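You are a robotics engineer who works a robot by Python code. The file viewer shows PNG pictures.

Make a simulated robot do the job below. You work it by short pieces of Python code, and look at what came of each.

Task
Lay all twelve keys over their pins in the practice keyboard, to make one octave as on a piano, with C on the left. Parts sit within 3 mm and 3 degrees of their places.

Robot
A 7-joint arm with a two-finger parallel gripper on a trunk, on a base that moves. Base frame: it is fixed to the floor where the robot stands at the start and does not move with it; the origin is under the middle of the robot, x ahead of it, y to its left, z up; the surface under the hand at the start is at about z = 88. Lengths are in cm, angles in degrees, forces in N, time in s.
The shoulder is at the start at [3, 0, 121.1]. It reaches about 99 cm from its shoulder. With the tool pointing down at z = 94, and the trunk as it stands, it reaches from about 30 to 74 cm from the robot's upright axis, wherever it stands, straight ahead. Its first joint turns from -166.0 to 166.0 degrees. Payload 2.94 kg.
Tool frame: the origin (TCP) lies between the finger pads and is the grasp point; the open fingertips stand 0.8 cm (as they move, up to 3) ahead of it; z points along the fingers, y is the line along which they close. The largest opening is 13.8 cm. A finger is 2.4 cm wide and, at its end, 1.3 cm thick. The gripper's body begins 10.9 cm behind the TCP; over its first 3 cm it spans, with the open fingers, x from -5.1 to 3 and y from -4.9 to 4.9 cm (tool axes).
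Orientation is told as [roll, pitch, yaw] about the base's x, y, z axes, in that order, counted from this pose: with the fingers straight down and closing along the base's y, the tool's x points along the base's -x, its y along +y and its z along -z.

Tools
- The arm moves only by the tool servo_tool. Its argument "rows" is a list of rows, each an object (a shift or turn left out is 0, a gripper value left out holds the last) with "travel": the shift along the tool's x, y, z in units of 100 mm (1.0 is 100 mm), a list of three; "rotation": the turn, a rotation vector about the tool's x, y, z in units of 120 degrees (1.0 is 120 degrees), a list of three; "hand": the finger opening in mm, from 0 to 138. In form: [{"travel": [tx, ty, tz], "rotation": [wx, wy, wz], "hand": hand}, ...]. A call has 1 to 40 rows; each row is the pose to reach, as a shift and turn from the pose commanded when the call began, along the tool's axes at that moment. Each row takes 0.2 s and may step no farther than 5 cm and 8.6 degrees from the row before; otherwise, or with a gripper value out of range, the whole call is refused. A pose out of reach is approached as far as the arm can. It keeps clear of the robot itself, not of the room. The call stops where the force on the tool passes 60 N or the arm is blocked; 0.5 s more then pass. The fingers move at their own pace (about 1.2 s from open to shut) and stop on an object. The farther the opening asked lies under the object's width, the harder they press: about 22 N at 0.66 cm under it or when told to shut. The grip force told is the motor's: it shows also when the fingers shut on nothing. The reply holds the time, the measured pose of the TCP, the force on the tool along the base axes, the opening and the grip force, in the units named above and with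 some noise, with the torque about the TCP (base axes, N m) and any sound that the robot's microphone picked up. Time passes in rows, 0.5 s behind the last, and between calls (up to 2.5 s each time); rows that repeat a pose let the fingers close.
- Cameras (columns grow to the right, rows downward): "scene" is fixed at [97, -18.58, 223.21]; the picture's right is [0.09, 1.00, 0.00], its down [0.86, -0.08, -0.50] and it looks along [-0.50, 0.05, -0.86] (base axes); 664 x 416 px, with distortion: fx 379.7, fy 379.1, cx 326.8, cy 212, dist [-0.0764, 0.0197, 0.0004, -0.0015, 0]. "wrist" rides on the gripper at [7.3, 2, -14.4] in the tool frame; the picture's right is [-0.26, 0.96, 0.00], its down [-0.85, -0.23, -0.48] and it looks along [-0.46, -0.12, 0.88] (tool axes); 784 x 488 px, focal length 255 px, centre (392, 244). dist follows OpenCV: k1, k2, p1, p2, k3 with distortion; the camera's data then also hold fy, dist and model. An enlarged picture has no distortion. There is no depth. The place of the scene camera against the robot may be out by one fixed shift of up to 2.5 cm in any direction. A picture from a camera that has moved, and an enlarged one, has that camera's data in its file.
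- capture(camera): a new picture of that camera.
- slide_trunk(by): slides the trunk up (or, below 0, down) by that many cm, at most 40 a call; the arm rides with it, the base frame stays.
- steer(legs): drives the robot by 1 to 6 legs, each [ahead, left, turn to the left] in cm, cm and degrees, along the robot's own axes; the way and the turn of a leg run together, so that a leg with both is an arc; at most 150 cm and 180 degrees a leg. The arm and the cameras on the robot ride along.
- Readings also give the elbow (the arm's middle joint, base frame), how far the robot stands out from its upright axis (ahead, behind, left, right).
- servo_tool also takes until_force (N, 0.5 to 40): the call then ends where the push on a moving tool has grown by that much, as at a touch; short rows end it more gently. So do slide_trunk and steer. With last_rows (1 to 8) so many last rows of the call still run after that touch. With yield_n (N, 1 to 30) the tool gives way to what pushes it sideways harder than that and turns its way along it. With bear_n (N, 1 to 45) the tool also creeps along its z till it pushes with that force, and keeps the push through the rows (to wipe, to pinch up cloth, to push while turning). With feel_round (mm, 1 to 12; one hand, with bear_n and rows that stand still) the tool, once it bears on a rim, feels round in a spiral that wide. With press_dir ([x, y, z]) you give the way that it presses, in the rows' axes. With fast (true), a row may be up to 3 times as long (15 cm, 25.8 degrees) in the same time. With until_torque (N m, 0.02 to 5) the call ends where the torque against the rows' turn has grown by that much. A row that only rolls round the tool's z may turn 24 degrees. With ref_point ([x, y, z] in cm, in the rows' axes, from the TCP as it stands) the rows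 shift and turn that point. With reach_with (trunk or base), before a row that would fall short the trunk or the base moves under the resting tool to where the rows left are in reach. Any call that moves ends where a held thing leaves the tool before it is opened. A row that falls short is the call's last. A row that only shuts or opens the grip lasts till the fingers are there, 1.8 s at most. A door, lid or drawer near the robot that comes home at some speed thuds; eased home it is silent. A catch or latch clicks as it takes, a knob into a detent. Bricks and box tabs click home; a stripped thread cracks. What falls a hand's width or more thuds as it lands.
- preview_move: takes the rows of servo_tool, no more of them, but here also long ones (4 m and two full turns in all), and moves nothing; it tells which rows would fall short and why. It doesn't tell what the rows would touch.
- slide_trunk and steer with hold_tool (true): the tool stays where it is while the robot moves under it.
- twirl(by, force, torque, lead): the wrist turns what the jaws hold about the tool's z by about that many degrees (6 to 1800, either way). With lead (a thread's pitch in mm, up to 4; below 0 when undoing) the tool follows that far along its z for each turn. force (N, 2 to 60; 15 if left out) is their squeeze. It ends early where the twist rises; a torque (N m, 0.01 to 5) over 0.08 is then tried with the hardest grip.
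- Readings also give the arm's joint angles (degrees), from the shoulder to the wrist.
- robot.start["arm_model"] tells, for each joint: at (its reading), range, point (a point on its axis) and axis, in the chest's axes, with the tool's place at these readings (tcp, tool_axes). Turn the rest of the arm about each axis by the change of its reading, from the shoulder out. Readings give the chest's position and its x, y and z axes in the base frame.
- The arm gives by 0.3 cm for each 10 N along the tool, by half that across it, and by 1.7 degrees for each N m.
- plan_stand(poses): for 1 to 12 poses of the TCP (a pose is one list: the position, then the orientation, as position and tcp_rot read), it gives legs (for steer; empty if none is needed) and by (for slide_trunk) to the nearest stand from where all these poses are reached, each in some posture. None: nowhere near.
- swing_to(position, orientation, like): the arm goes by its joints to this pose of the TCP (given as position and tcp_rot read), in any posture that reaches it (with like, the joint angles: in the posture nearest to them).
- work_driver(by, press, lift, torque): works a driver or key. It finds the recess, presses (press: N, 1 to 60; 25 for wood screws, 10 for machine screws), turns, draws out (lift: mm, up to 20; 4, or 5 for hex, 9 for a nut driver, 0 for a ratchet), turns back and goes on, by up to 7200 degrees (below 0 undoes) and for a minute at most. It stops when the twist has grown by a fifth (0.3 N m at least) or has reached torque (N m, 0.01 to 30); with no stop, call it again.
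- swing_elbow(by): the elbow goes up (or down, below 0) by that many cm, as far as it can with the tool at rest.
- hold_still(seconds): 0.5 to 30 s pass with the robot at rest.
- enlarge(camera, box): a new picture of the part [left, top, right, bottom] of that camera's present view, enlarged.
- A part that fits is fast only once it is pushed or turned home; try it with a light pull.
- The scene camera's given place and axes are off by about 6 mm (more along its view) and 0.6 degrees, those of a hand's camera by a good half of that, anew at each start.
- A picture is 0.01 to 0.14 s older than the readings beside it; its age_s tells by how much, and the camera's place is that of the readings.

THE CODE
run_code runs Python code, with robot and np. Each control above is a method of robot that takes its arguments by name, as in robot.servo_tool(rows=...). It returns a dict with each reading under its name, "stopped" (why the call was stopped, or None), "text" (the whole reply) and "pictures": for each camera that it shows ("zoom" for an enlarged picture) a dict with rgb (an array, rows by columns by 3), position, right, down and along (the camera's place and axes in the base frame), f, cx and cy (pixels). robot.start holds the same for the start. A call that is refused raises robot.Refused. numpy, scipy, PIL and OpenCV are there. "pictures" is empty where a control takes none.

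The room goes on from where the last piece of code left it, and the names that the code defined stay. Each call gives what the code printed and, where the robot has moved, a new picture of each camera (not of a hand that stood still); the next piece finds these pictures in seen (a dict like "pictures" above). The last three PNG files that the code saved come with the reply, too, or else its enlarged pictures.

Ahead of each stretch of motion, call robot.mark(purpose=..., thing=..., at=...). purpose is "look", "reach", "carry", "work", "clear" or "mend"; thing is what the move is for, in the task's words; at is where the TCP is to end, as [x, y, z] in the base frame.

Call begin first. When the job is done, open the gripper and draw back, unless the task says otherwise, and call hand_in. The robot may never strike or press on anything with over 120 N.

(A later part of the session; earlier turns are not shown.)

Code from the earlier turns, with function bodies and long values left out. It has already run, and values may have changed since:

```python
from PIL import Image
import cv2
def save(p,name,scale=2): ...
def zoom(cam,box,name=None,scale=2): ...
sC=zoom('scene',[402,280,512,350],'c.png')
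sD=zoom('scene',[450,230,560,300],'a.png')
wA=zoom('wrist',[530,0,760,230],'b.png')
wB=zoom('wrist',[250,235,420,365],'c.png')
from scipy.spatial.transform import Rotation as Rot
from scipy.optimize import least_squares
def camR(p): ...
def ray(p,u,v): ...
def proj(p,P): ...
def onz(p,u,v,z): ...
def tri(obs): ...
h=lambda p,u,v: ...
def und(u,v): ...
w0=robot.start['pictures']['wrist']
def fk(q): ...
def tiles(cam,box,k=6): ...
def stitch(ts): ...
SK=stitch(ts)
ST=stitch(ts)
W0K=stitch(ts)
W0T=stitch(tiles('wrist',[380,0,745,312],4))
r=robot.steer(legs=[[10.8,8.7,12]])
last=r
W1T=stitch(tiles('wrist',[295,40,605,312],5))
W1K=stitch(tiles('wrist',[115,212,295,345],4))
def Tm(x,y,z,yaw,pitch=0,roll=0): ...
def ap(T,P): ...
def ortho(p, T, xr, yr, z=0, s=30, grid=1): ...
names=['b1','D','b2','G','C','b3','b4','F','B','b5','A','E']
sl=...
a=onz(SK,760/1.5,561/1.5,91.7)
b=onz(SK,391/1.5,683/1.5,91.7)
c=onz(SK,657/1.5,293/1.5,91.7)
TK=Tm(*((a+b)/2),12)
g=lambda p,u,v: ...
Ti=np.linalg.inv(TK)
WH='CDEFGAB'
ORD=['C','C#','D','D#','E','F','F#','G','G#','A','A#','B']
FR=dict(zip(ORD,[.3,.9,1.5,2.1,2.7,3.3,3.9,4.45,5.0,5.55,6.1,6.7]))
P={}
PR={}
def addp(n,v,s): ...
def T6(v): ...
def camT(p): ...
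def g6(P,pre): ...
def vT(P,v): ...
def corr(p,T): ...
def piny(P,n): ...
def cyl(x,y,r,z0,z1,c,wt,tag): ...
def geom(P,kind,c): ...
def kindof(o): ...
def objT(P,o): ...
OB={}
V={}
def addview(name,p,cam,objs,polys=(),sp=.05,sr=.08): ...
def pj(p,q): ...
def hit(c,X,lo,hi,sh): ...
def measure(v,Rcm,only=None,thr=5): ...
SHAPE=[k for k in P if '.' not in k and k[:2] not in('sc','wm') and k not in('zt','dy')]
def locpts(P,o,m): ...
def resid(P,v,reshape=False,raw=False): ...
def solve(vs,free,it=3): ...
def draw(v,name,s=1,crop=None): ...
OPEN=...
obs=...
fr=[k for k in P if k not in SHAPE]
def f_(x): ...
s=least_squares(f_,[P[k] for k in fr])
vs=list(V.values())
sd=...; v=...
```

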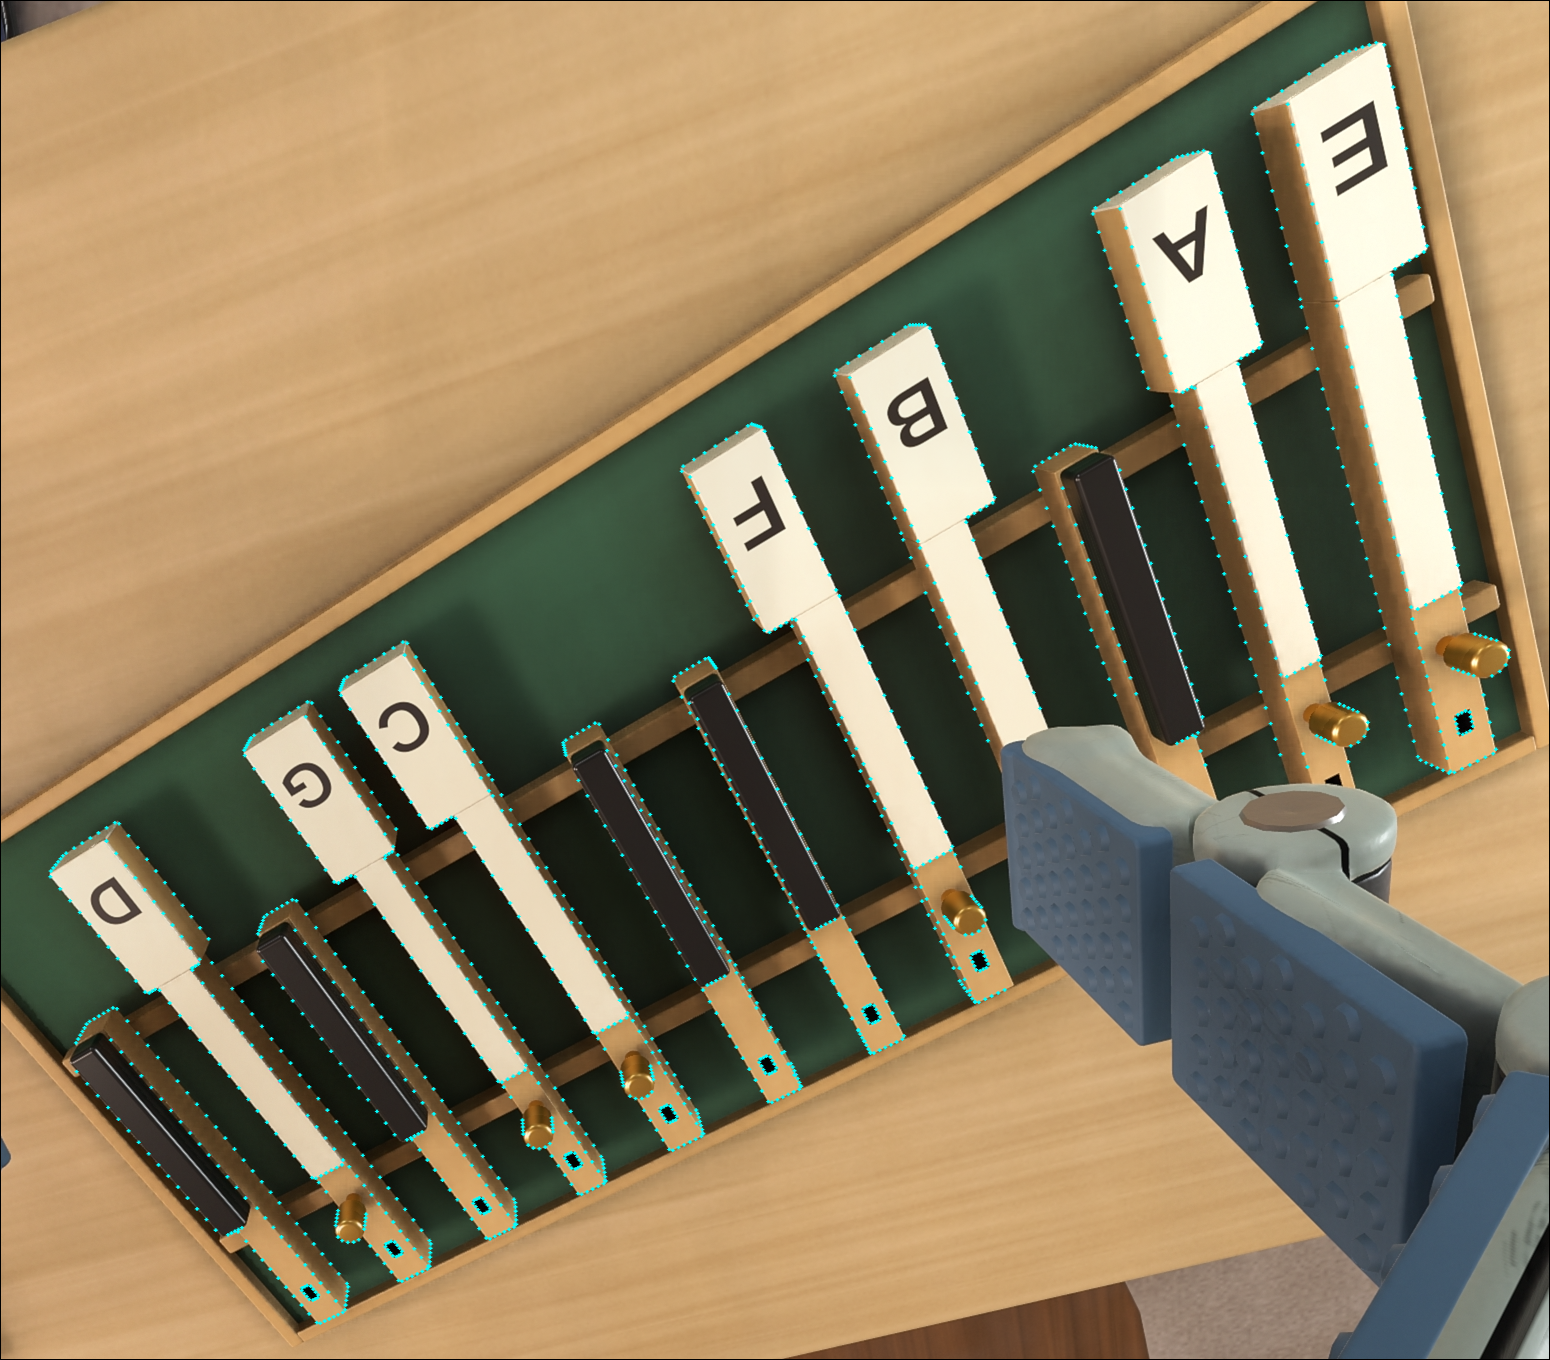

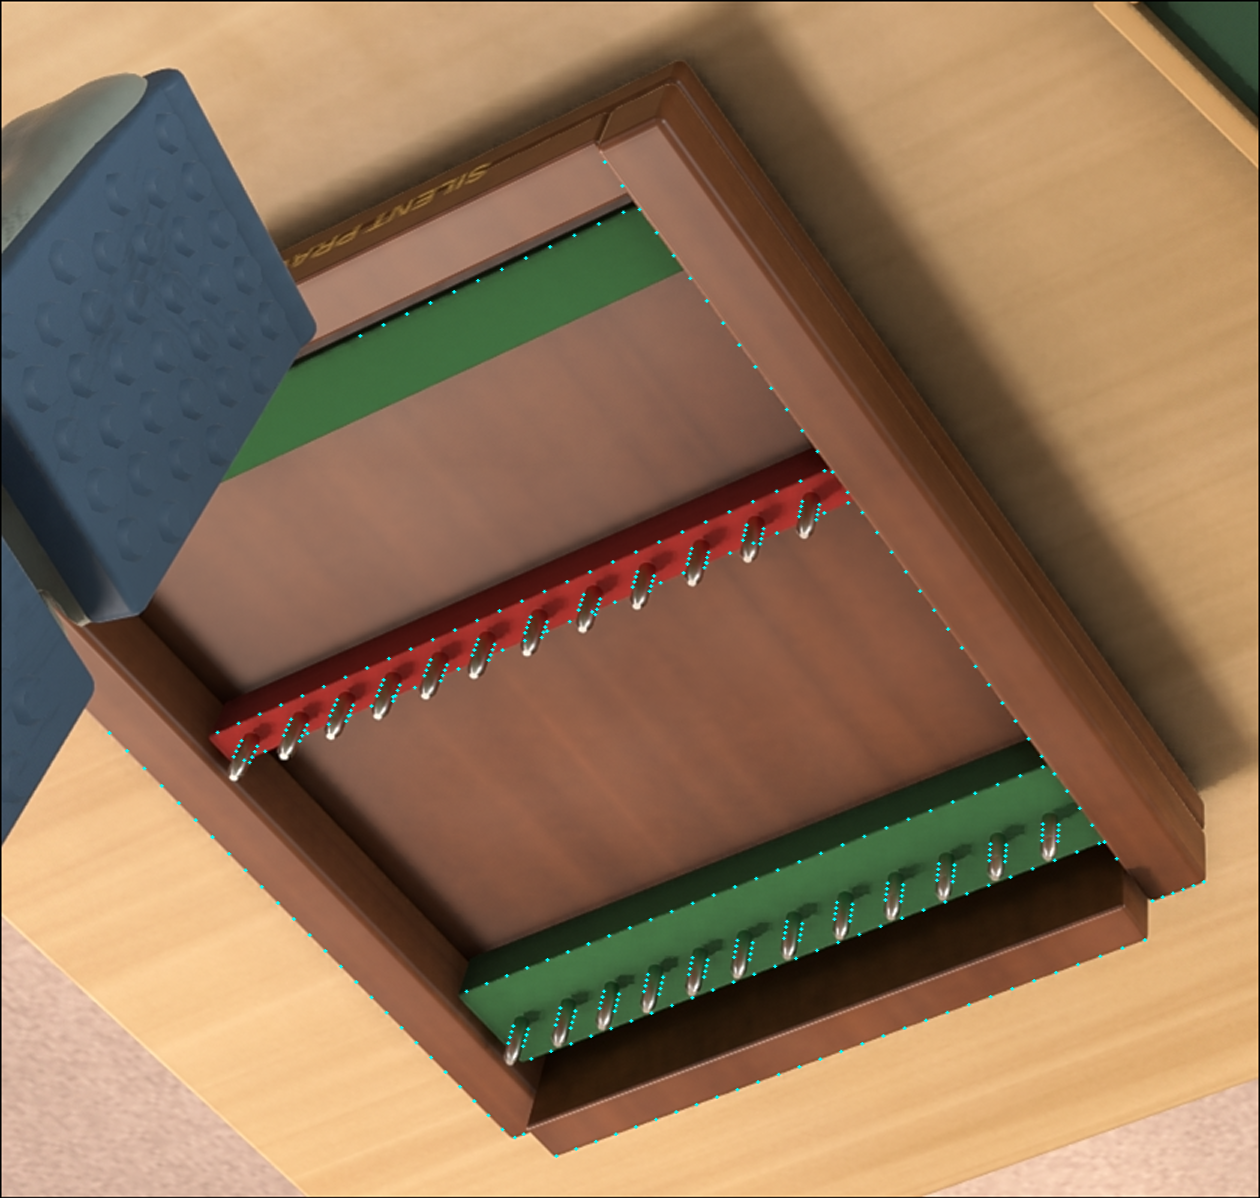

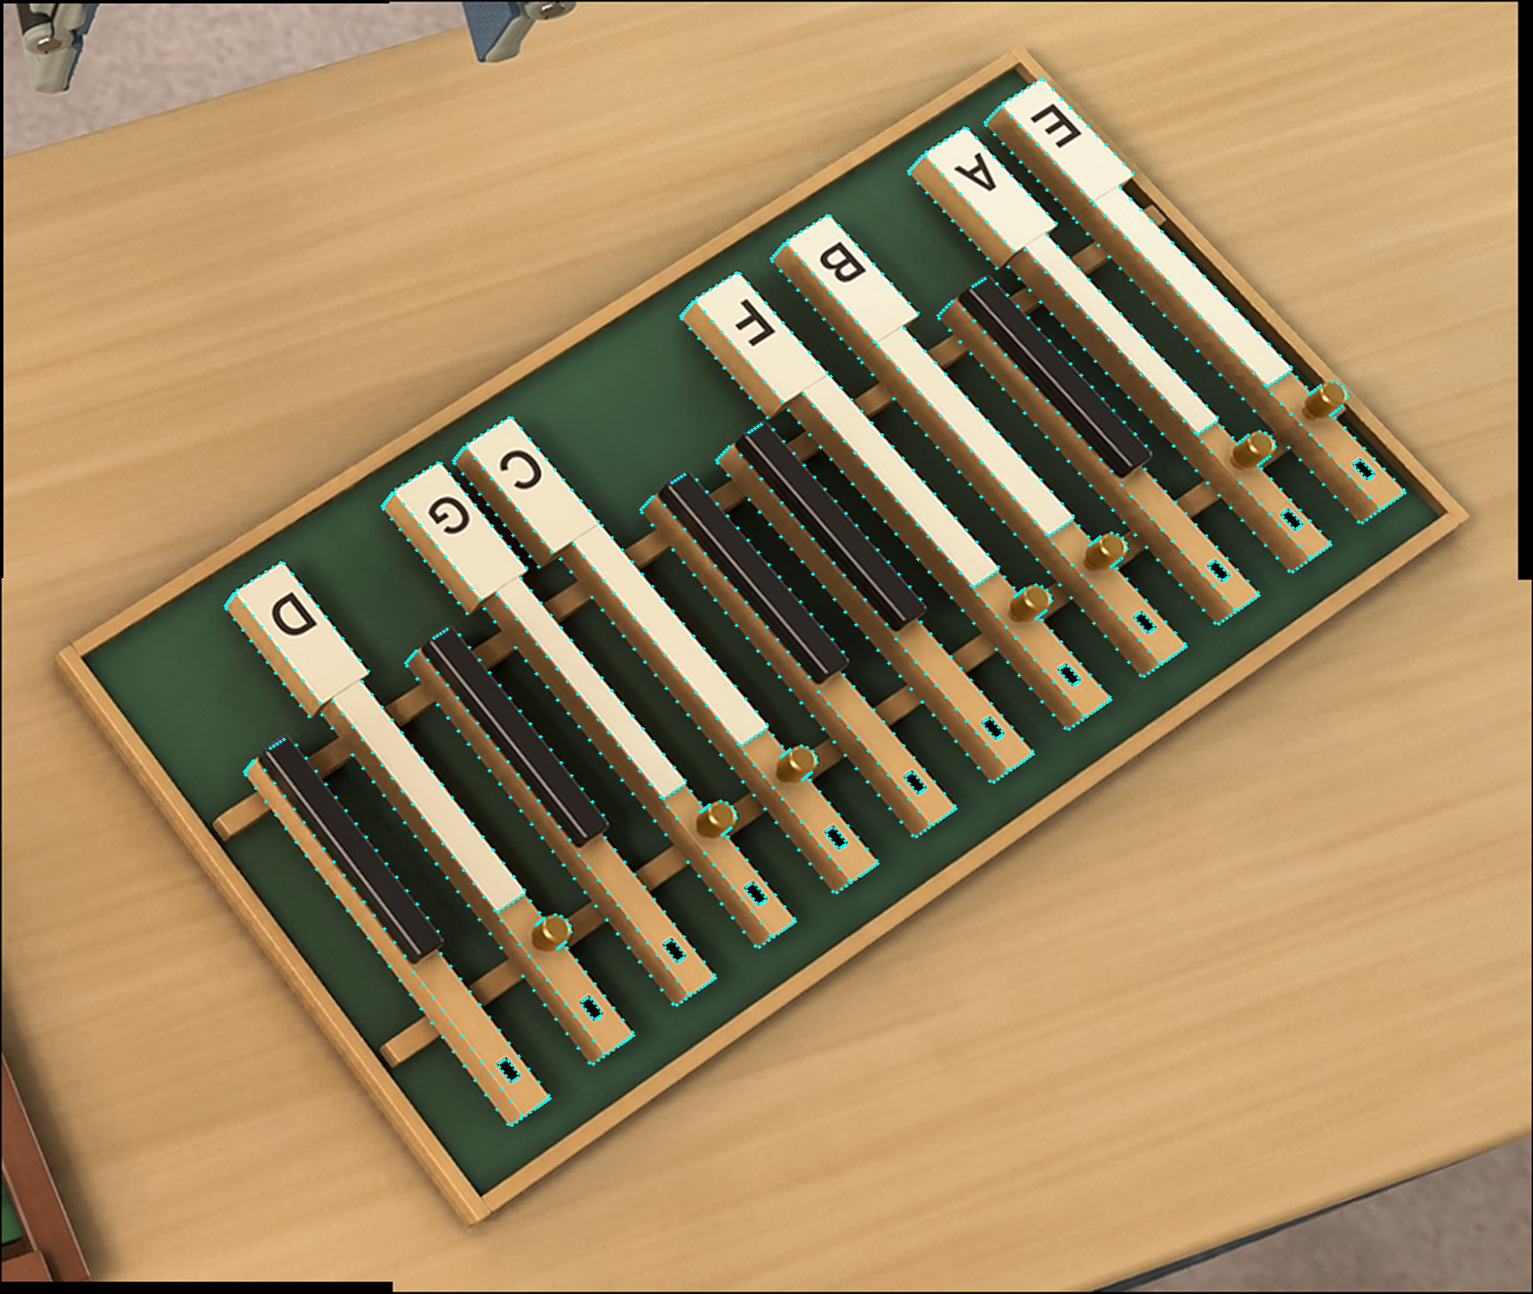

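```python
D0=np.diag([-1.,1,-1,1])
def toolT(x,y,z,yaw,pitch=0,roll=0): return Tm(x,y,z,yaw,pitch,roll)@D0
def readT(r): return toolT(*r['position'],r['tcp_rot'][2],r['tcp_rot'][1],r['tcp_rot'][0])
def show(T,tool=True):
    e=Rot.from_matrix((T@D0 if tool else T)[:3,:3]).as_euler('xyz',degrees=True);return np.r_[T[:3,3],e]
inv=np.linalg.inv
CMD=readT(last);HAND=138.;LOG=[]
def send(Ts,hands,**kw):
    global CMD,HAND,last
    rows=[]
    for T,hd in zip(Ts,hands):
        D=inv(CMD)@T
        row=dict(travel=(D[:3,3]/10).tolist(),rotation=(np.degrees(Rot.from_matrix(D[:3,:3]).as_rotvec())/120).tolist())
        if hd is not None: row['hand']=float(hd)
        rows.append(row)
    r=robot.servo_tool(rows=rows,**kw);last=r
    CMD=readT(r) if r['stopped'] else Ts[-1].copy()
    hs=[x for x in hands if x is not None]
    if hs: HAND=hs[-1]
    LOG.append((CMD.copy(),{k:v for k,v in r.items() if k!='pictures'},camT(r['pictures']['wrist']) if 'wrist' in r['pictures'] else None))
    print('cmd',show(CMD),'|',' ; '.join(l for l in r['text'].split('\n') if not l.startswith(('stands','chest ax','trunk','elbow'))))
    return r
def path(T1,via=(),rad=4,vmax=4.2,acc=1.3,wmax=7.5,rs=(0,1),nmin=2):
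    pts=[CMD[:3,3]]+[np.array(v,float) for v in via]+[T1[:3,3]];cur=[pts[0]]
    for i in range(1,len(pts)-1):
        a,b,c=pts[i-1:i+2];la,lc=np.linalg.norm(a-b),np.linalg.norm(c-b)
        ra,rc=(rad[i-1] if isinstance(rad,list) else (rad,rad))
        A=b+(a-b)/la*min(ra,la*(1 if i==1 else .5));C=b+(c-b)/lc*min(rc,lc*(1 if i==len(pts)-2 else .5))
        cur+=[(1-t)**2*A+2*t*(1-t)*b+t*t*C for t in np.linspace(0,1,20)]
    cur=np.array(cur+[pts[-1]]);s=np.r_[0,np.cumsum(np.linalg.norm(np.diff(cur,axis=0),axis=1)+1e-9)];L=s[-1]
    rv=Rot.from_matrix(CMD[:3,:3].T@T1[:3,:3]).as_rotvec();ang=np.degrees(np.linalg.norm(rv))
    for n in range(nmin,41):
        k=np.arange(n)+.5;sp=np.minimum(np.minimum(k,n-k),3.3);u=np.cumsum(sp)/sp.sum();du=np.diff(np.r_[0,u])
        ur=np.clip((u-rs[0])/(rs[1]-rs[0]),0,1)
        if du.max()*L<=vmax and np.abs(np.diff(np.r_[0,du])).max()*L<=acc and np.diff(np.r_[0,ur]).max()*ang<=wmax: break
    out=[]
    for a,b in zip(u,ur):
        T=np.eye(4);T[:3,3]=[np.interp(a*L,s,cur[:,j]) for j in range(3)];T[:3,:3]=CMD[:3,:3]@Rot.from_rotvec(rv*b).as_matrix();out.append(T)
    return out
def go(T1,via=(),hand=None,kw={},**k):
    Ts=path(T1,via,**k);return send(Ts,[hand]*len(Ts),**kw)
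Tg=objT(P,'C')@toolT(P['xk'],0,7.2,90)
print(show(Tg),len(path(Tg,[Tg[:3,3]+[0,0,6]],rs=(0,.95))))
robot.mark(purpose='reach',thing='C key',at=Tg[:3,3].tolist())
r=go(Tg,[Tg[:3,3]+[0,0,6]],hand=25,rs=(0,.95))
```

```text
[ 63.257  40.123  99.046   0.      0.    116.202] 19
cmd [ 63.257  40.123  99.046   0.      0.    116.202] | clock: 10.1 ; position: [63.52, 40.11, 99.23] ; tcp_rot: [-0.3, -0.2, 116.2] ; wrist_force: [0.2, -0.4, -0.3] ; wrist_torque: [0.01, -0.01, -0.02] ; width: 2.43 ; grip_force: 0.1 ; joint angles: [1.9, 54.5, 38.7, 74.3, -34.7, 62.7, -65.1] ; joints allow a turn about the tool's z of: [280.0, -120.0] ; robot x, y, heading: [8.35, 8.51, 10.6] ; chest position: [8.42, 8.54, 121.14] ; stops so far: 1
at 10 s; pictures: scene, wrist
```

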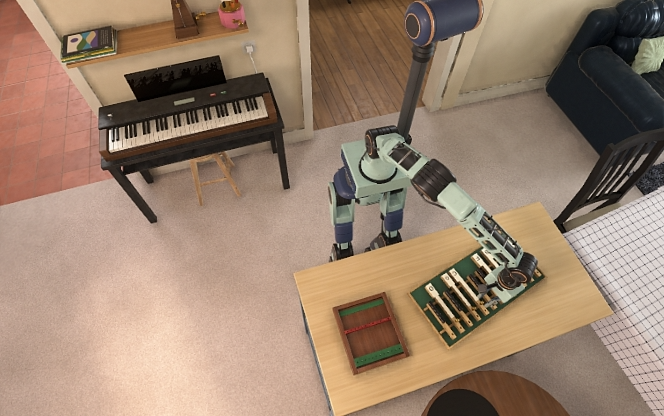

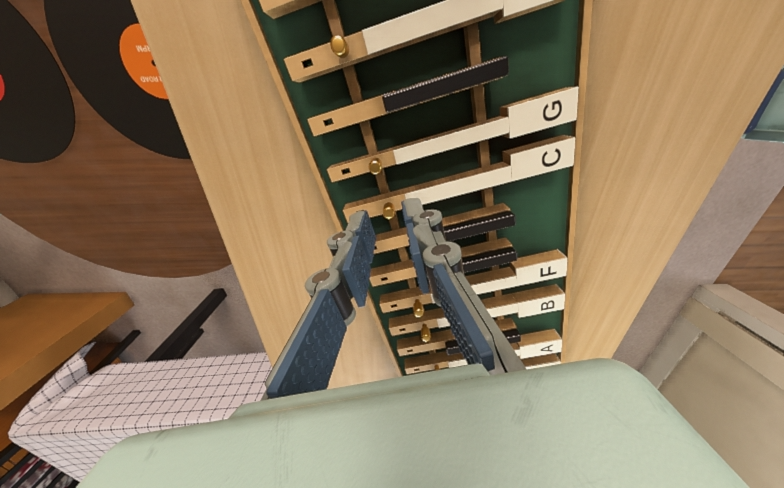

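```python
c=robot.capture(camera='wrist');print(c['text'],c.keys())
CT=inv(readT(robot.start))@camT(w0);print(CT)
print(inv(readT(r))@camT(r['pictures']['wrist']))
print(show(camT(r['pictures']['wrist'])@inv(CT)),show(camT(seen['wrist'])@inv(CT)),show(camT(c['pictures']['wrist'])@inv(CT)))
W2=stitch(tiles('wrist',[275,0,585,365],4))
G25=[[(355,208),(369,208),(379,240),(370,290),(352,325),(330,400),(262,400),(305,275),(326,262),(326,235),(345,226)],[(400,198),(420,195),(425,207),(445,211),(446,238),(464,248),(464,272),(528,372),(484,378),(428,298),(416,292),(402,230)],[(60,488),(130,428),(232,412),(240,400),(480,360),(620,355),(760,488)]]
v=addview('W2',W2,'wrist',names,G25)
for R in (.5,.3,.15):
    measure(v,R);solve([v],['wm%d'%i for i in range(6)],2)
vs=list(V.values())
for R in (.12,.07):
    for v in vs: measure(v,R)
    sd=solve(vs,list(P),2);print(R,np.array([np.median(np.abs(resid(P,v,raw=True))) for v in vs]))
def pp(keys,sd=None): print(' '.join('%s=%.3f%s'%(k,P[k],'(%.3f)'%sd[k] if sd and k in sd else '') for k in keys))
pp(P,sd)
draw(V['W2'],'a.png')
fw=zoom('wrist',[322,180,452,261],'b.png')
fs=zoom('scene',[440,255,550,324],'c.png')
```

```text
taken dict_keys(['stopped', 'text', 'taken', 'pictures'])
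[[ -0.263  -0.849  -0.459   7.28 ]
 [  0.965  -0.231  -0.126   2.175]
 [  0.001  -0.476   0.88  -14.406]
 [  0.      0.      0.      1.   ]]
Traceback (most recent call last):
  File "code13", line 4, in <module>
    print(inv(readT(r))@camT(r['pictures']['wrist']))
                             ~~~~~~~~~~~~~^^^^^^^^^
KeyError: 'wrist'
at 10 s; pictures: none, as the robot has not moved
```

```python
print(inv(readT(r))@camT(seen['wrist']))
print(show(camT(seen['wrist'])@inv(CT)),show(camT(c['pictures']['wrist'])@inv(CT)))
W2=stitch(tiles('wrist',[275,0,585,365],4))
G25=[[(355,208),(369,208),(379,240),(370,290),(352,325),(330,400),(262,400),(305,275),(326,262),(326,235),(345,226)],[(400,198),(420,195),(425,207),(445,211),(446,238),(464,248),(464,272),(528,372),(484,378),(428,298),(416,292),(402,230)],[(60,488),(130,428),(232,412),(240,400),(480,360),(620,355),(760,488)]]
v=addview('W2',W2,'wrist',names,G25)
for R in (.5,.3,.15):
    measure(v,R);solve([v],['wm%d'%i for i in range(6)],2)
vs=list(V.values())
sd=solve(vs,list(P),3)
for R in (.12,.07):
    for v in vs: measure(v,R)
    sd=solve(vs,list(P),2);print(R,np.array([np.median(np.abs(resid(P,v,raw=True))) for v in vs]))
def pp(keys,sd=None): print(' '.join('%s=%.3f%s'%(k,P[k],'(%.3f)'%sd[k] if sd and k in sd else '') for k in keys))
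pp(P,sd)
draw(V['W2'],'a.png')
fw=zoom('wrist',[322,180,452,261],'b.png')
fs=zoom('scene',[440,255,550,324],'c.png')
```

```text
[[ -0.263  -0.848  -0.46    7.365]
 [  0.965  -0.232  -0.123   2.069]
 [ -0.003  -0.476   0.879 -14.357]
 [  0.      0.      0.      1.   ]]
[ 63.591  40.072  99.182  -0.074  -0.275 116.216] [ 63.591  40.072  99.182  -0.074  -0.275 116.216]
0.12 [0.008 0.008 0.008 0.006 0.006 0.009 0.006]
0.07 [0.008 0.008 0.008 0.006 0.006 0.008 0.005]
H=1.556(0.008) th=0.172(0.006) xb=1.480(0.005) xi=-4.298(0.011) xs=-13.447(0.032) xf=-18.498(0.044) w=1.349(0.005) wn=1.127(0.006) wh=2.255(0.006) wb=1.254(0.005) pit=2.340(0.006) sa=0.361(0.002) sb=0.212(0.001) xk=-2.693(0.009) rk=0.515(0.005) zk=1.928(0.016) xbf=-13.252(0.032) xc=-4.510(0.016) wc=1.159(0.013) hc=1.149(0.016) dy=0.000(0.001) xp=-10.698(0.028) rp=0.185(0.004) g0=-1.510(0.017) g1=1.257(0.017) rw=0.486(0.005) zr=0.007(0.016) zf=-1.100(0.300) f0=-18.246(0.046) f1=-16.147(0.068) zff=-0.773(0.029) yi=8.401(0.024) yo=9.974(0.034) zc=0.331(0.032) x0=-20.244(0.057) x1=3.214(0.036) xw=1.985(0.022) zw=1.408(0.039) xsl=-18.900(0.200) zs=0.050(0.112) zt=91.687(0.346) b1.x=72.722(0.078) b1.y=27.766(0.087) b1.a=26.347(0.194) D.x=70.883(0.070) D.y=31.232(0.079) D.a=26.402(0.184) b2.x=69.157(0.063) b2.y=34.714(0.073) b2.a=26.315(0.187) G.x=67.428(0.059) G.y=38.196(0.067) G.a=26.373(0.183) C.x=65.702(0.056) C.y=41.678(0.063) C.a=26.324(0.184) b3.x=63.975(0.057) b3.y=45.164(0.060) b3.a=26.388(0.188) b4.x=62.245(0.059) b4.y=48.647(0.058) b4.a=26.424(0.187) F.x=60.518(0.063) F.y=52.127(0.059) F.a=26.316(0.183) B.x=58.790(0.069) B.y=55.612(0.061) B.a=26.438(0.184) b5.x=57.066(0.077) b5.y=59.091(0.064) b5.a=26.417(0.190) A.x=55.336(0.085) A.y=62.571(0.069) A.a=26.376(0.184) E.x=53.609(0.094) E.y=66.057(0.075) E.a=26.415(0.183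) K.x=77.136(0.143) K.y=1.540(0.131) K.z=90.863(0.346) K.a=12.059(0.185) sc0=0.052(0.231) wm0=0.208(0.056) sc1=0.748(0.244) wm1=0.147(0.168) sc2=-0.221(0.402) wm2=0.096(0.295) sc3=0.337(0.043) wm3=0.058(0.050) sc4=0.192(0.099) wm4=0.258(0.097) sc5=-0.433(0.159) wm5=0.143(0.165) zi=0.071(0.008) wc0=1.080(0.100) zc0=0.000(0.030) xcf=-13.166(0.033) W0T.d0=-0.056(0.042) W0T.d1=-0.018(0.043) W0T.d2=0.018(0.035) W0T.d3=-0.032(0.048) W0T.d4=-0.005(0.048) W0T.d5=-0.041(0.047) W0K.d0=0.000(0.050) W0K.d1=0.000(0.050) W0K.d2=0.000(0.050) W0K.d3=0.000(0.080) W0K.d4=0.000(0.080) W0K.d5=0.000(0.080) W1T.d0=0.058(0.040) W1T.d1=0.002(0.042) W1T.d2=0.034(0.035) W1T.d3=0.018(0.050) W1T.d4=-0.035(0.048) W1T.d5=0.065(0.047) W1K.d0=0.000(0.050) W1K.d1=0.000(0.050) W1K.d2=0.000(0.050) W1K.d3=0.000(0.080) W1K.d4=0.000(0.080) W1K.d5=0.000(0.080) W2.d0=0.002(0.050) W2.d1=0.020(0.048) W2.d2=-0.051(0.041) W2.d3=0.018(0.051) W2.d4=0.053(0.052) W2.d5=-0.017(0.048)
at 10 s; pictures: a.png, b.png, c.png
```

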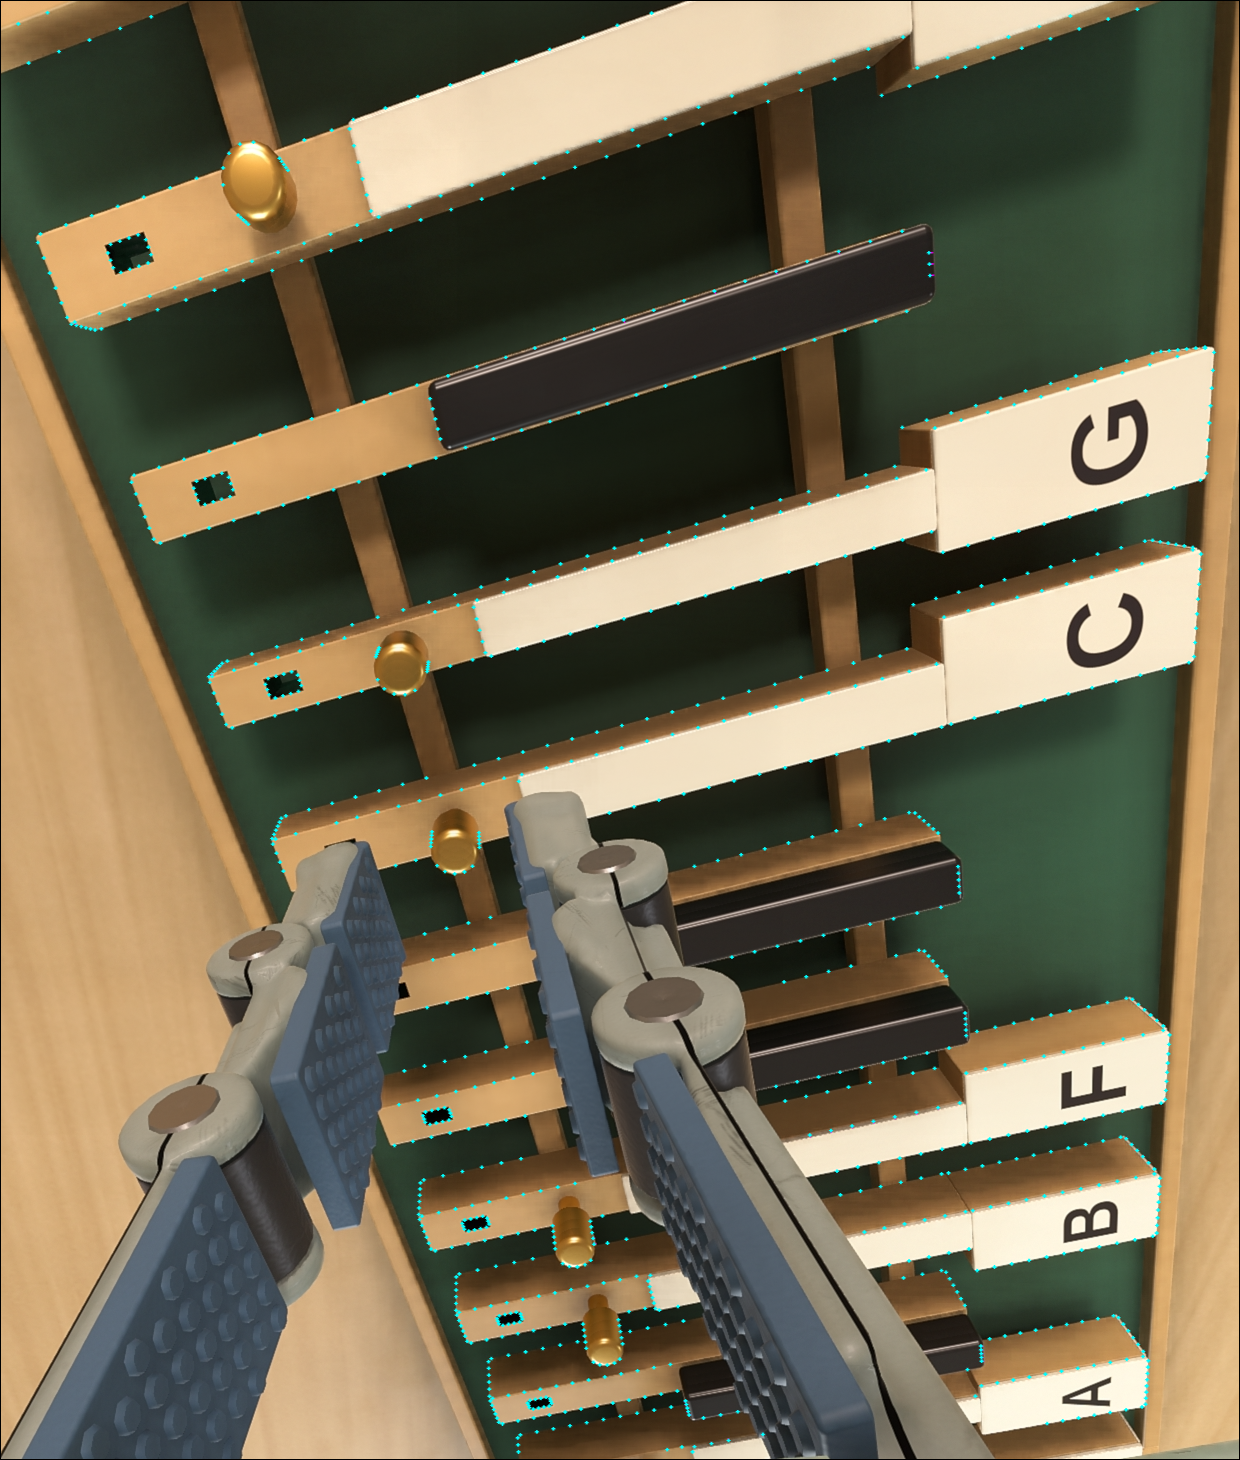

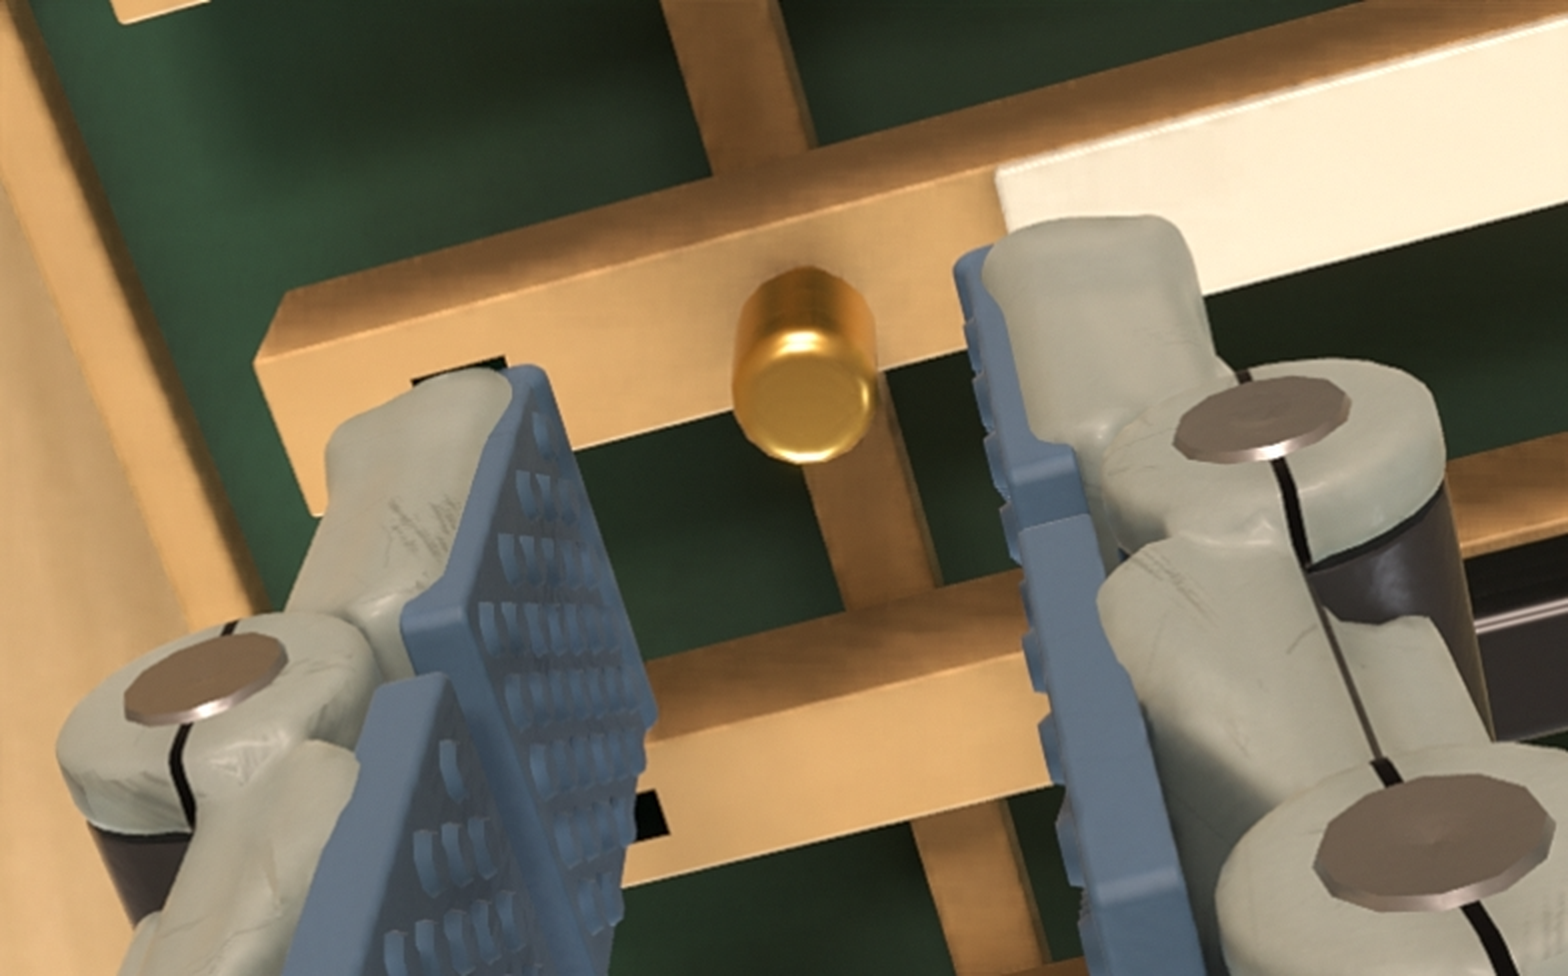

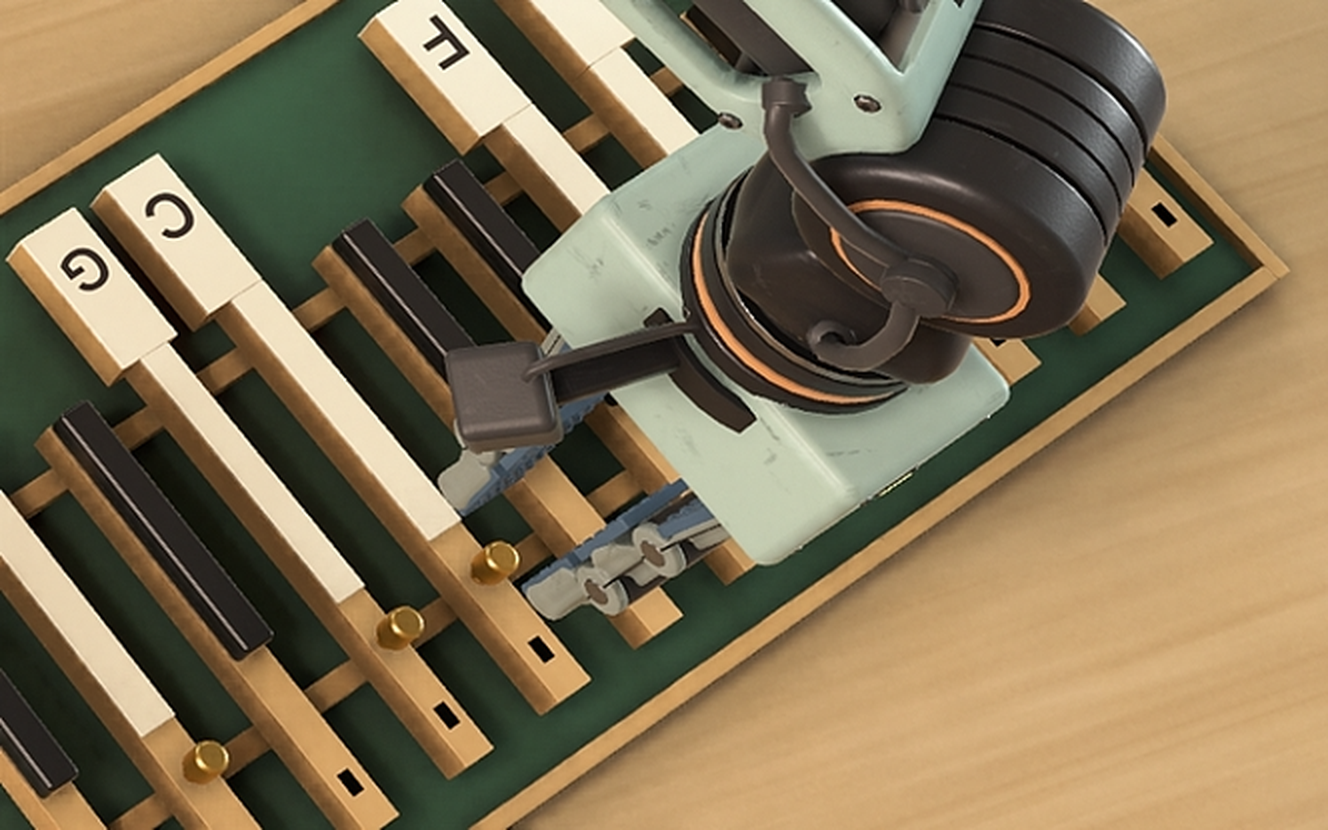

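```python
az=np.radians(15.25);tl=np.radians(28.4)
CT=np.eye(4);CT[:3,0]=[-np.sin(az),np.cos(az),0];CT[:3,2]=[-np.sin(tl)*np.cos(az),-np.sin(tl)*np.sin(az),np.cos(tl)];CT[:3,1]=np.cross(CT[:3,2],CT[:3,0]);CT[:3,3]=[7.3,1.99,-14.42]
for k in PR:
    if '.d' in k: PR[k]=(0,.08 if int(k[-1])<3 else .12)
sd=solve(vs,list(P),2);pp(['pit','xf','zt','K.x','K.y','K.z','K.a','C.x','C.y','C.a']+['wm%d'%i for i in range(6)],sd)
def CTc(): return CT@g6(P,'wm')
def toolV(v): return vT(P,v)@inv(CTc())
print(CTc()[:3,3],show(toolV(V['W2'])))
ft=corr(fw,CTc())
def onplane(p,u,v,ax,val):
    o,d=ray(p,u,v);return o+d*(val-o[ax])/d[ax]
for n,uv,x in [('Lnear',(543,363),1.2),('Lfar',(659,722),-1.2),('Rnear',(951,254),1.2),('Lnear top',(463,606),1.2),('Rnear top',(1008,460),1.2)]:
    print(n,onplane(ft,uv[0]/2,uv[1]/2,0,x),[onplane(ft,uv[0]/2,uv[1]/2,2,z) for z in (2,2.5,3)])
fo=corr(wB,CTc())
for n,uv,x in [('open Lnear',(385,55),1.2),('open Lfar',(501,275),-1.2)]: print(n,onplane(fo,uv[0]/2,uv[1]/2,0,x),onplane(fo,uv[0]/2,uv[1]/2,1,-6.9))
fo=corr(W1T,CTc())
for n,uv,x in [('open Rnear',(1002,745),1.2),('open Rfar',(1013,926),-1.2)]: print(n,onplane(fo,*uv,0,x),onplane(fo,*uv,1,6.9))
fsc=corr(fs,inv(toolV(V['W2']))@vT(P,V['ST']))
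for a,b in [((543,363),(521,591)),((951,254),(463,517)),((205,675),(598,595)),((1434,840),(0,0))][:3]:
    print(tri([h(ft,*a),h(fsc,*b)]),onplane(fsc,b[0]/2,b[1]/2,0,1.2))
# knob side view
Tk=objT(P,'E')@Tm(P['xk'],0,0,0);cc=ap(inv(Tk),vT(P,V['W0T'])[:3,3]);Tk=Tk@Tm(0,0,0,np.degrees(np.arctan2(cc[1],cc[0]))+90)@Tm(0,0,0,0,0,90)
Image.fromarray(ortho(corr(W0T,vT(P,V['W0T'])),Tk,(-2,2),(-1,3),0,150,.5)).save('a.png')
```

```text
pit=2.340(0.008) xf=-18.502(0.057) zt=91.681(0.355) K.x=77.105(0.180) K.y=1.501(0.168) K.z=90.857(0.356) K.a=12.004(0.224) C.x=65.707(0.079) C.y=41.657(0.085) C.a=26.269(0.223) wm0=0.208(0.078) wm1=0.131(0.175) wm2=0.089(0.296) wm3=0.055(0.071) wm4=0.227(0.123) wm5=0.187(0.200)
[  7.093   2.149 -14.404] [ 63.411  39.995  99.22   -0.094  -0.255 116.254]
Lnear [ 1.2   -1.244  2.951] [array([ 1.523, -1.058,  2.   ]), array([ 1.353, -1.155,  2.5  ]), array([ 1.183, -1.253,  3.   ])]
Lfar [-1.2   -1.238  2.738] [array([-0.843, -1.092,  2.   ]), array([-1.085, -1.191,  2.5  ]), array([-1.327, -1.29 ,  3.   ])]
Rnear [1.2   1.28  2.979] [array([1.532, 1.329, 2.   ]), array([1.363, 1.304, 2.5  ]), array([1.193, 1.279, 3.   ])]
Lnear top [ 1.2   -1.383 -0.376] [array([ 0.202, -1.981,  2.   ]), array([-0.008, -2.107,  2.5  ]), array([-0.218, -2.233,  3.   ])]
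Rnear top [ 1.2    1.452 -0.282] [array([0.248, 1.339, 2.   ]), array([0.039, 1.314, 2.5  ]), array([-0.169,  1.29 ,  3.   ])]
open Lnear [ 1.2   -7.165  0.969] [ 1.368 -6.9    0.531]
open Lfar [-1.2   -7.096  0.801] [-1.024 -6.9    0.478]
open Rnear [1.2   7.086 0.677] [1.422 6.9   0.108]
open Rfar [-1.2    7.001  0.562] [-1.028  6.9    0.251]
(array([ 1.203, -1.242,  2.933]), [array([-0.003, -0.002, -0.001]), array([0.003, 0.002, 0.001])]) [ 1.2   -1.245  2.933]
(array([1.399, 1.307, 2.388]), [array([-0.002, -0.003, -0.001]), array([0.002, 0.003, 0.001])]) [1.2   1.323 2.766]
(array([ 1.39 , -2.595, -0.906]), [array([-0.012, -0.004, -0.006]), array([0.012, 0.004, 0.006])]) [ 1.2   -2.592 -0.579]
at 10 s; pictures: a.png
```

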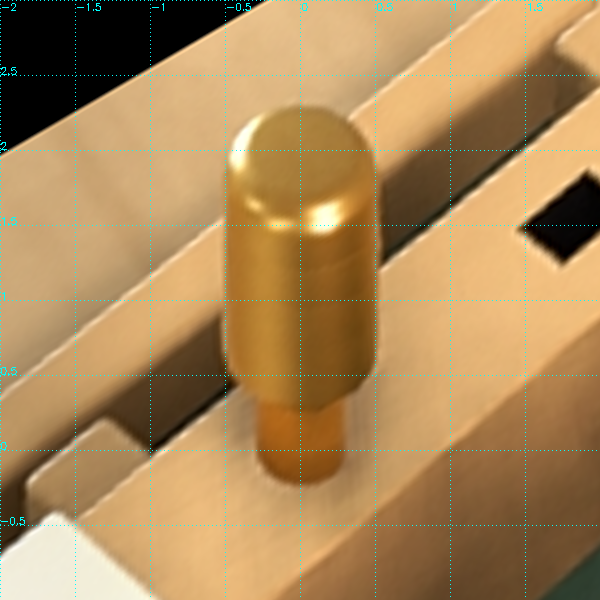

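```python
OFFp=np.zeros(3);OFFR=np.eye(3)
def settrue(T):
    global OFFp,OFFR,TRUE
    TRUE=T.copy();OFFp=T[:3,3]-CMD[:3,3];OFFR=T[:3,:3]@CMD[:3,:3].T
    print('true',show(T),'off',OFFp,np.degrees(Rot.from_matrix(OFFR).as_rotvec()))
def aim(T):
    A=T.copy();A[:3,3]-=OFFp;A[:3,:3]=OFFR.T@T[:3,:3];return A
settrue(toolV(V['W2']))
Tg=objT(P,'C')@toolT(P['xk'],0,3.45,90)
robot.mark(purpose='reach',thing='C key',at=Tg[:3,3].tolist())
Ts=path(aim(Tg),acc=.5)
r=send(Ts+[Ts[-1]]*2,[25]*len(Ts)+[3,3])
print(show(Tg))
fw=zoom('wrist',[322,180,452,261],'b.png',1.5)
fs=zoom('scene',[440,255,550,324],'c.png',1.5)
```

```text
true [ 63.411  39.995  99.22   -0.094  -0.255 116.254] off [ 0.154 -0.129  0.174] [0.271 0.028 0.052]
cmd [ 63.137  40.593  94.957   0.094   0.255 116.217] | clock: 12.1 ; position: [63.23, 40.52, 95.07] ; tcp_rot: [0.2, 0.2, 116.2] ; wrist_force: [0.2, 0.3, -0.1] ; mean force: [0.16, 0.43, 0.07] ; wrist_torque: [-0.02, 0.0, 0.04] ; width: 1.02 ; grip_force: 14.2 ; joint angles: [0.1, 58.1, 36.6, 74.2, -36.3, 59.5, -63.7] ; joints allow a turn about the tool's z of: [280.0, -120.0] ; robot x, y, heading: [8.34, 8.51, 10.6] ; chest position: [8.42, 8.54, 121.14] ; stops so far: 1
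[ 63.291  40.465  95.131   0.      0.    116.269]
at 12 s; pictures: scene, wrist, b.png, c.png
```

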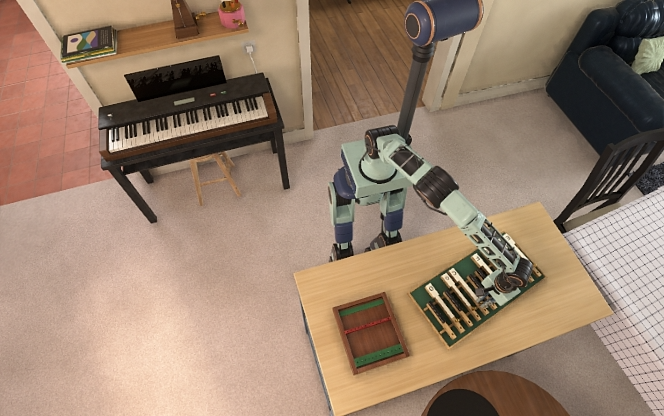

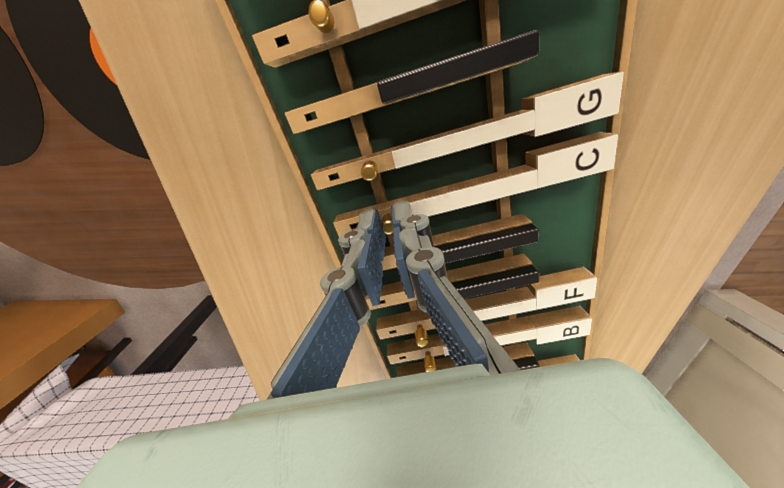

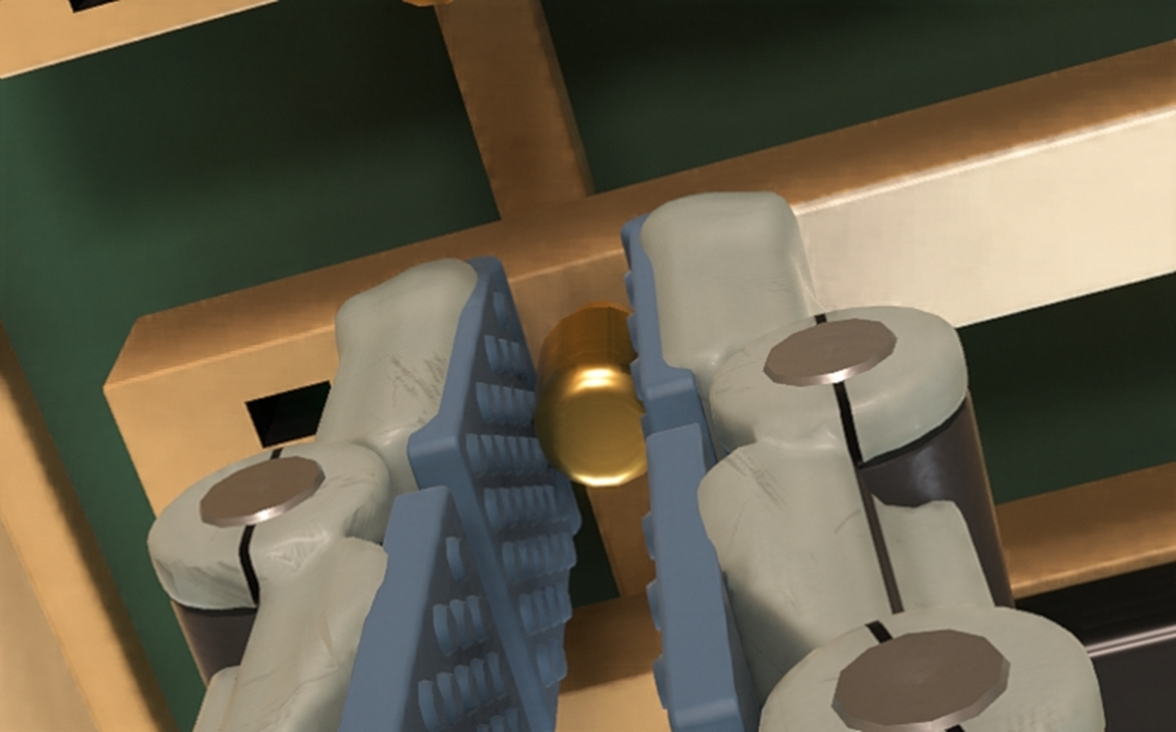

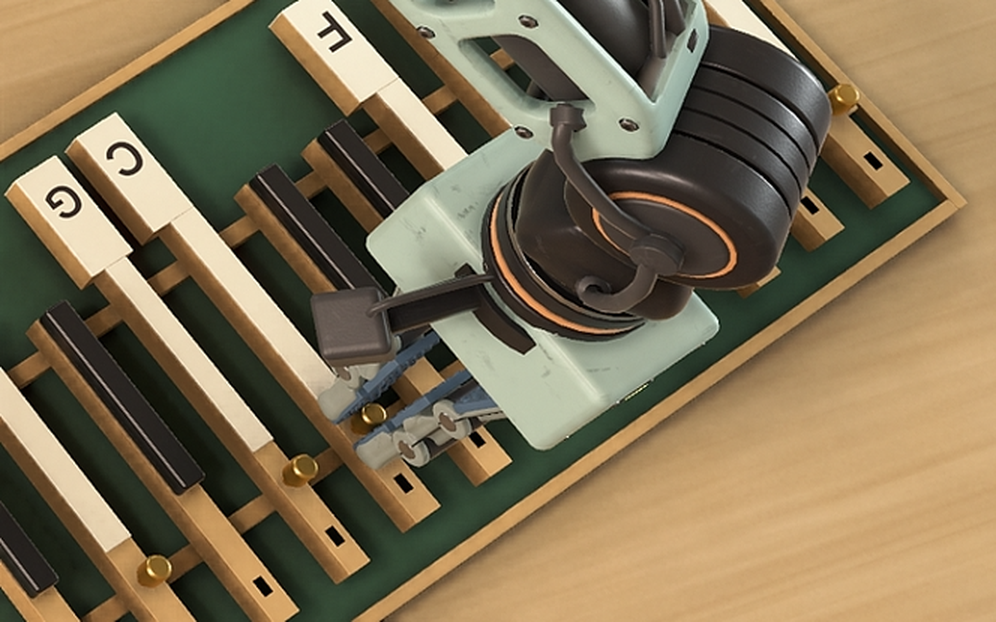

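```python
BODY=G25[2]
G10=[[(358,212),(369,207),(378,207),(387,238),(382,305),(368,320),(352,400),(268,400),(320,276),(336,264),(337,238),(346,228),(356,227)],[(390,203),(397,200),(410,200),(413,213),(430,215),(432,246),(446,252),(446,277),(522,372),(455,372),(410,298),(402,292),(390,235)],BODY]
NV=3
def snap(objs,held=None,guess=None,box=[275,20,630,330],k=4,mask=None,Rs=(.35,.2,.1,.06),skip=()):
    global NV,INH,cur
    nm='W%d'%NV;NV+=1
    p=stitch(tiles('wrist',box,k))
    v=addview(nm,p,'wrist',list(objs)+([held+'@'+nm] if held else []),mask or G10,.08,.12);v['skip']=skip;cur=v;v['cmd']=CMD.copy();v['read']=readT(last)
    v['free']=[nm+'.d%d'%i for i in range(6)];v['held']=None
    if held:
        o=held+'@'+nm;OB[o]=guess if guess is not None else toolV(v)@INH;v['held']=o
        for i in range(6): addp(o+'.%d'%i,0,.3 if i<3 else 1.5);v['free'].append(o+'.%d'%i)
    return refit(v,Rs)
def refit(v,Rs=(.1,.06)):
    global INH
    for R in Rs:
        measure(v,R);sd=solve([v],v['free'],2)
    e=resid(P,v,raw=True);print(v['name'],'med res %.4f inl %.2f'%(np.median(np.abs(e)),np.mean(np.abs(e)<.025)),{o:m['n0'] for o,m in v['m'].items()});v['sd']=sd
    print('cam d',np.array([P[k] for k in v['free'][:6]]),'sd',np.array([sd[k] for k in v['free']]))
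    settrue(toolV(v))
    if v['held']:
        INH=inv(TRUE)@objT(P,v['held']);print('tool in key',show(inv(INH)),'key',show(objT(P,v['held']),False))
    return v
TRAY=[n for n in names if n!='C']
v=snap(TRAY,'C',objT(P,'C'));draw(v,'a.png');print(show(objT(P,'C'),False))
```

```text
W3 med res 0.0059 inl 0.96 {'D': 46, 'b2': 108, 'G': 170, 'b3': 53, 'b4': 60, 'F': 92, 'B': 41, 'C@W3': 119}
cam d [0.081 0.081 0.032 0.077 0.012 0.141] sd [0.012 0.009 0.006 0.025 0.028 0.016 0.032 0.033 0.09  0.302 0.41  0.145]
true [ 63.163  40.523  95.091   0.206   0.177 116.251] off [ 0.027 -0.07   0.134] [0.021 0.134 0.033]
tool in key [-2.654  0.094  3.45  -0.016  0.258 89.836] key [65.568 41.618 91.631  0.081  0.221 26.414]
[65.707 41.657 91.681  0.     0.    26.269]
at 12 s; pictures: a.png
```

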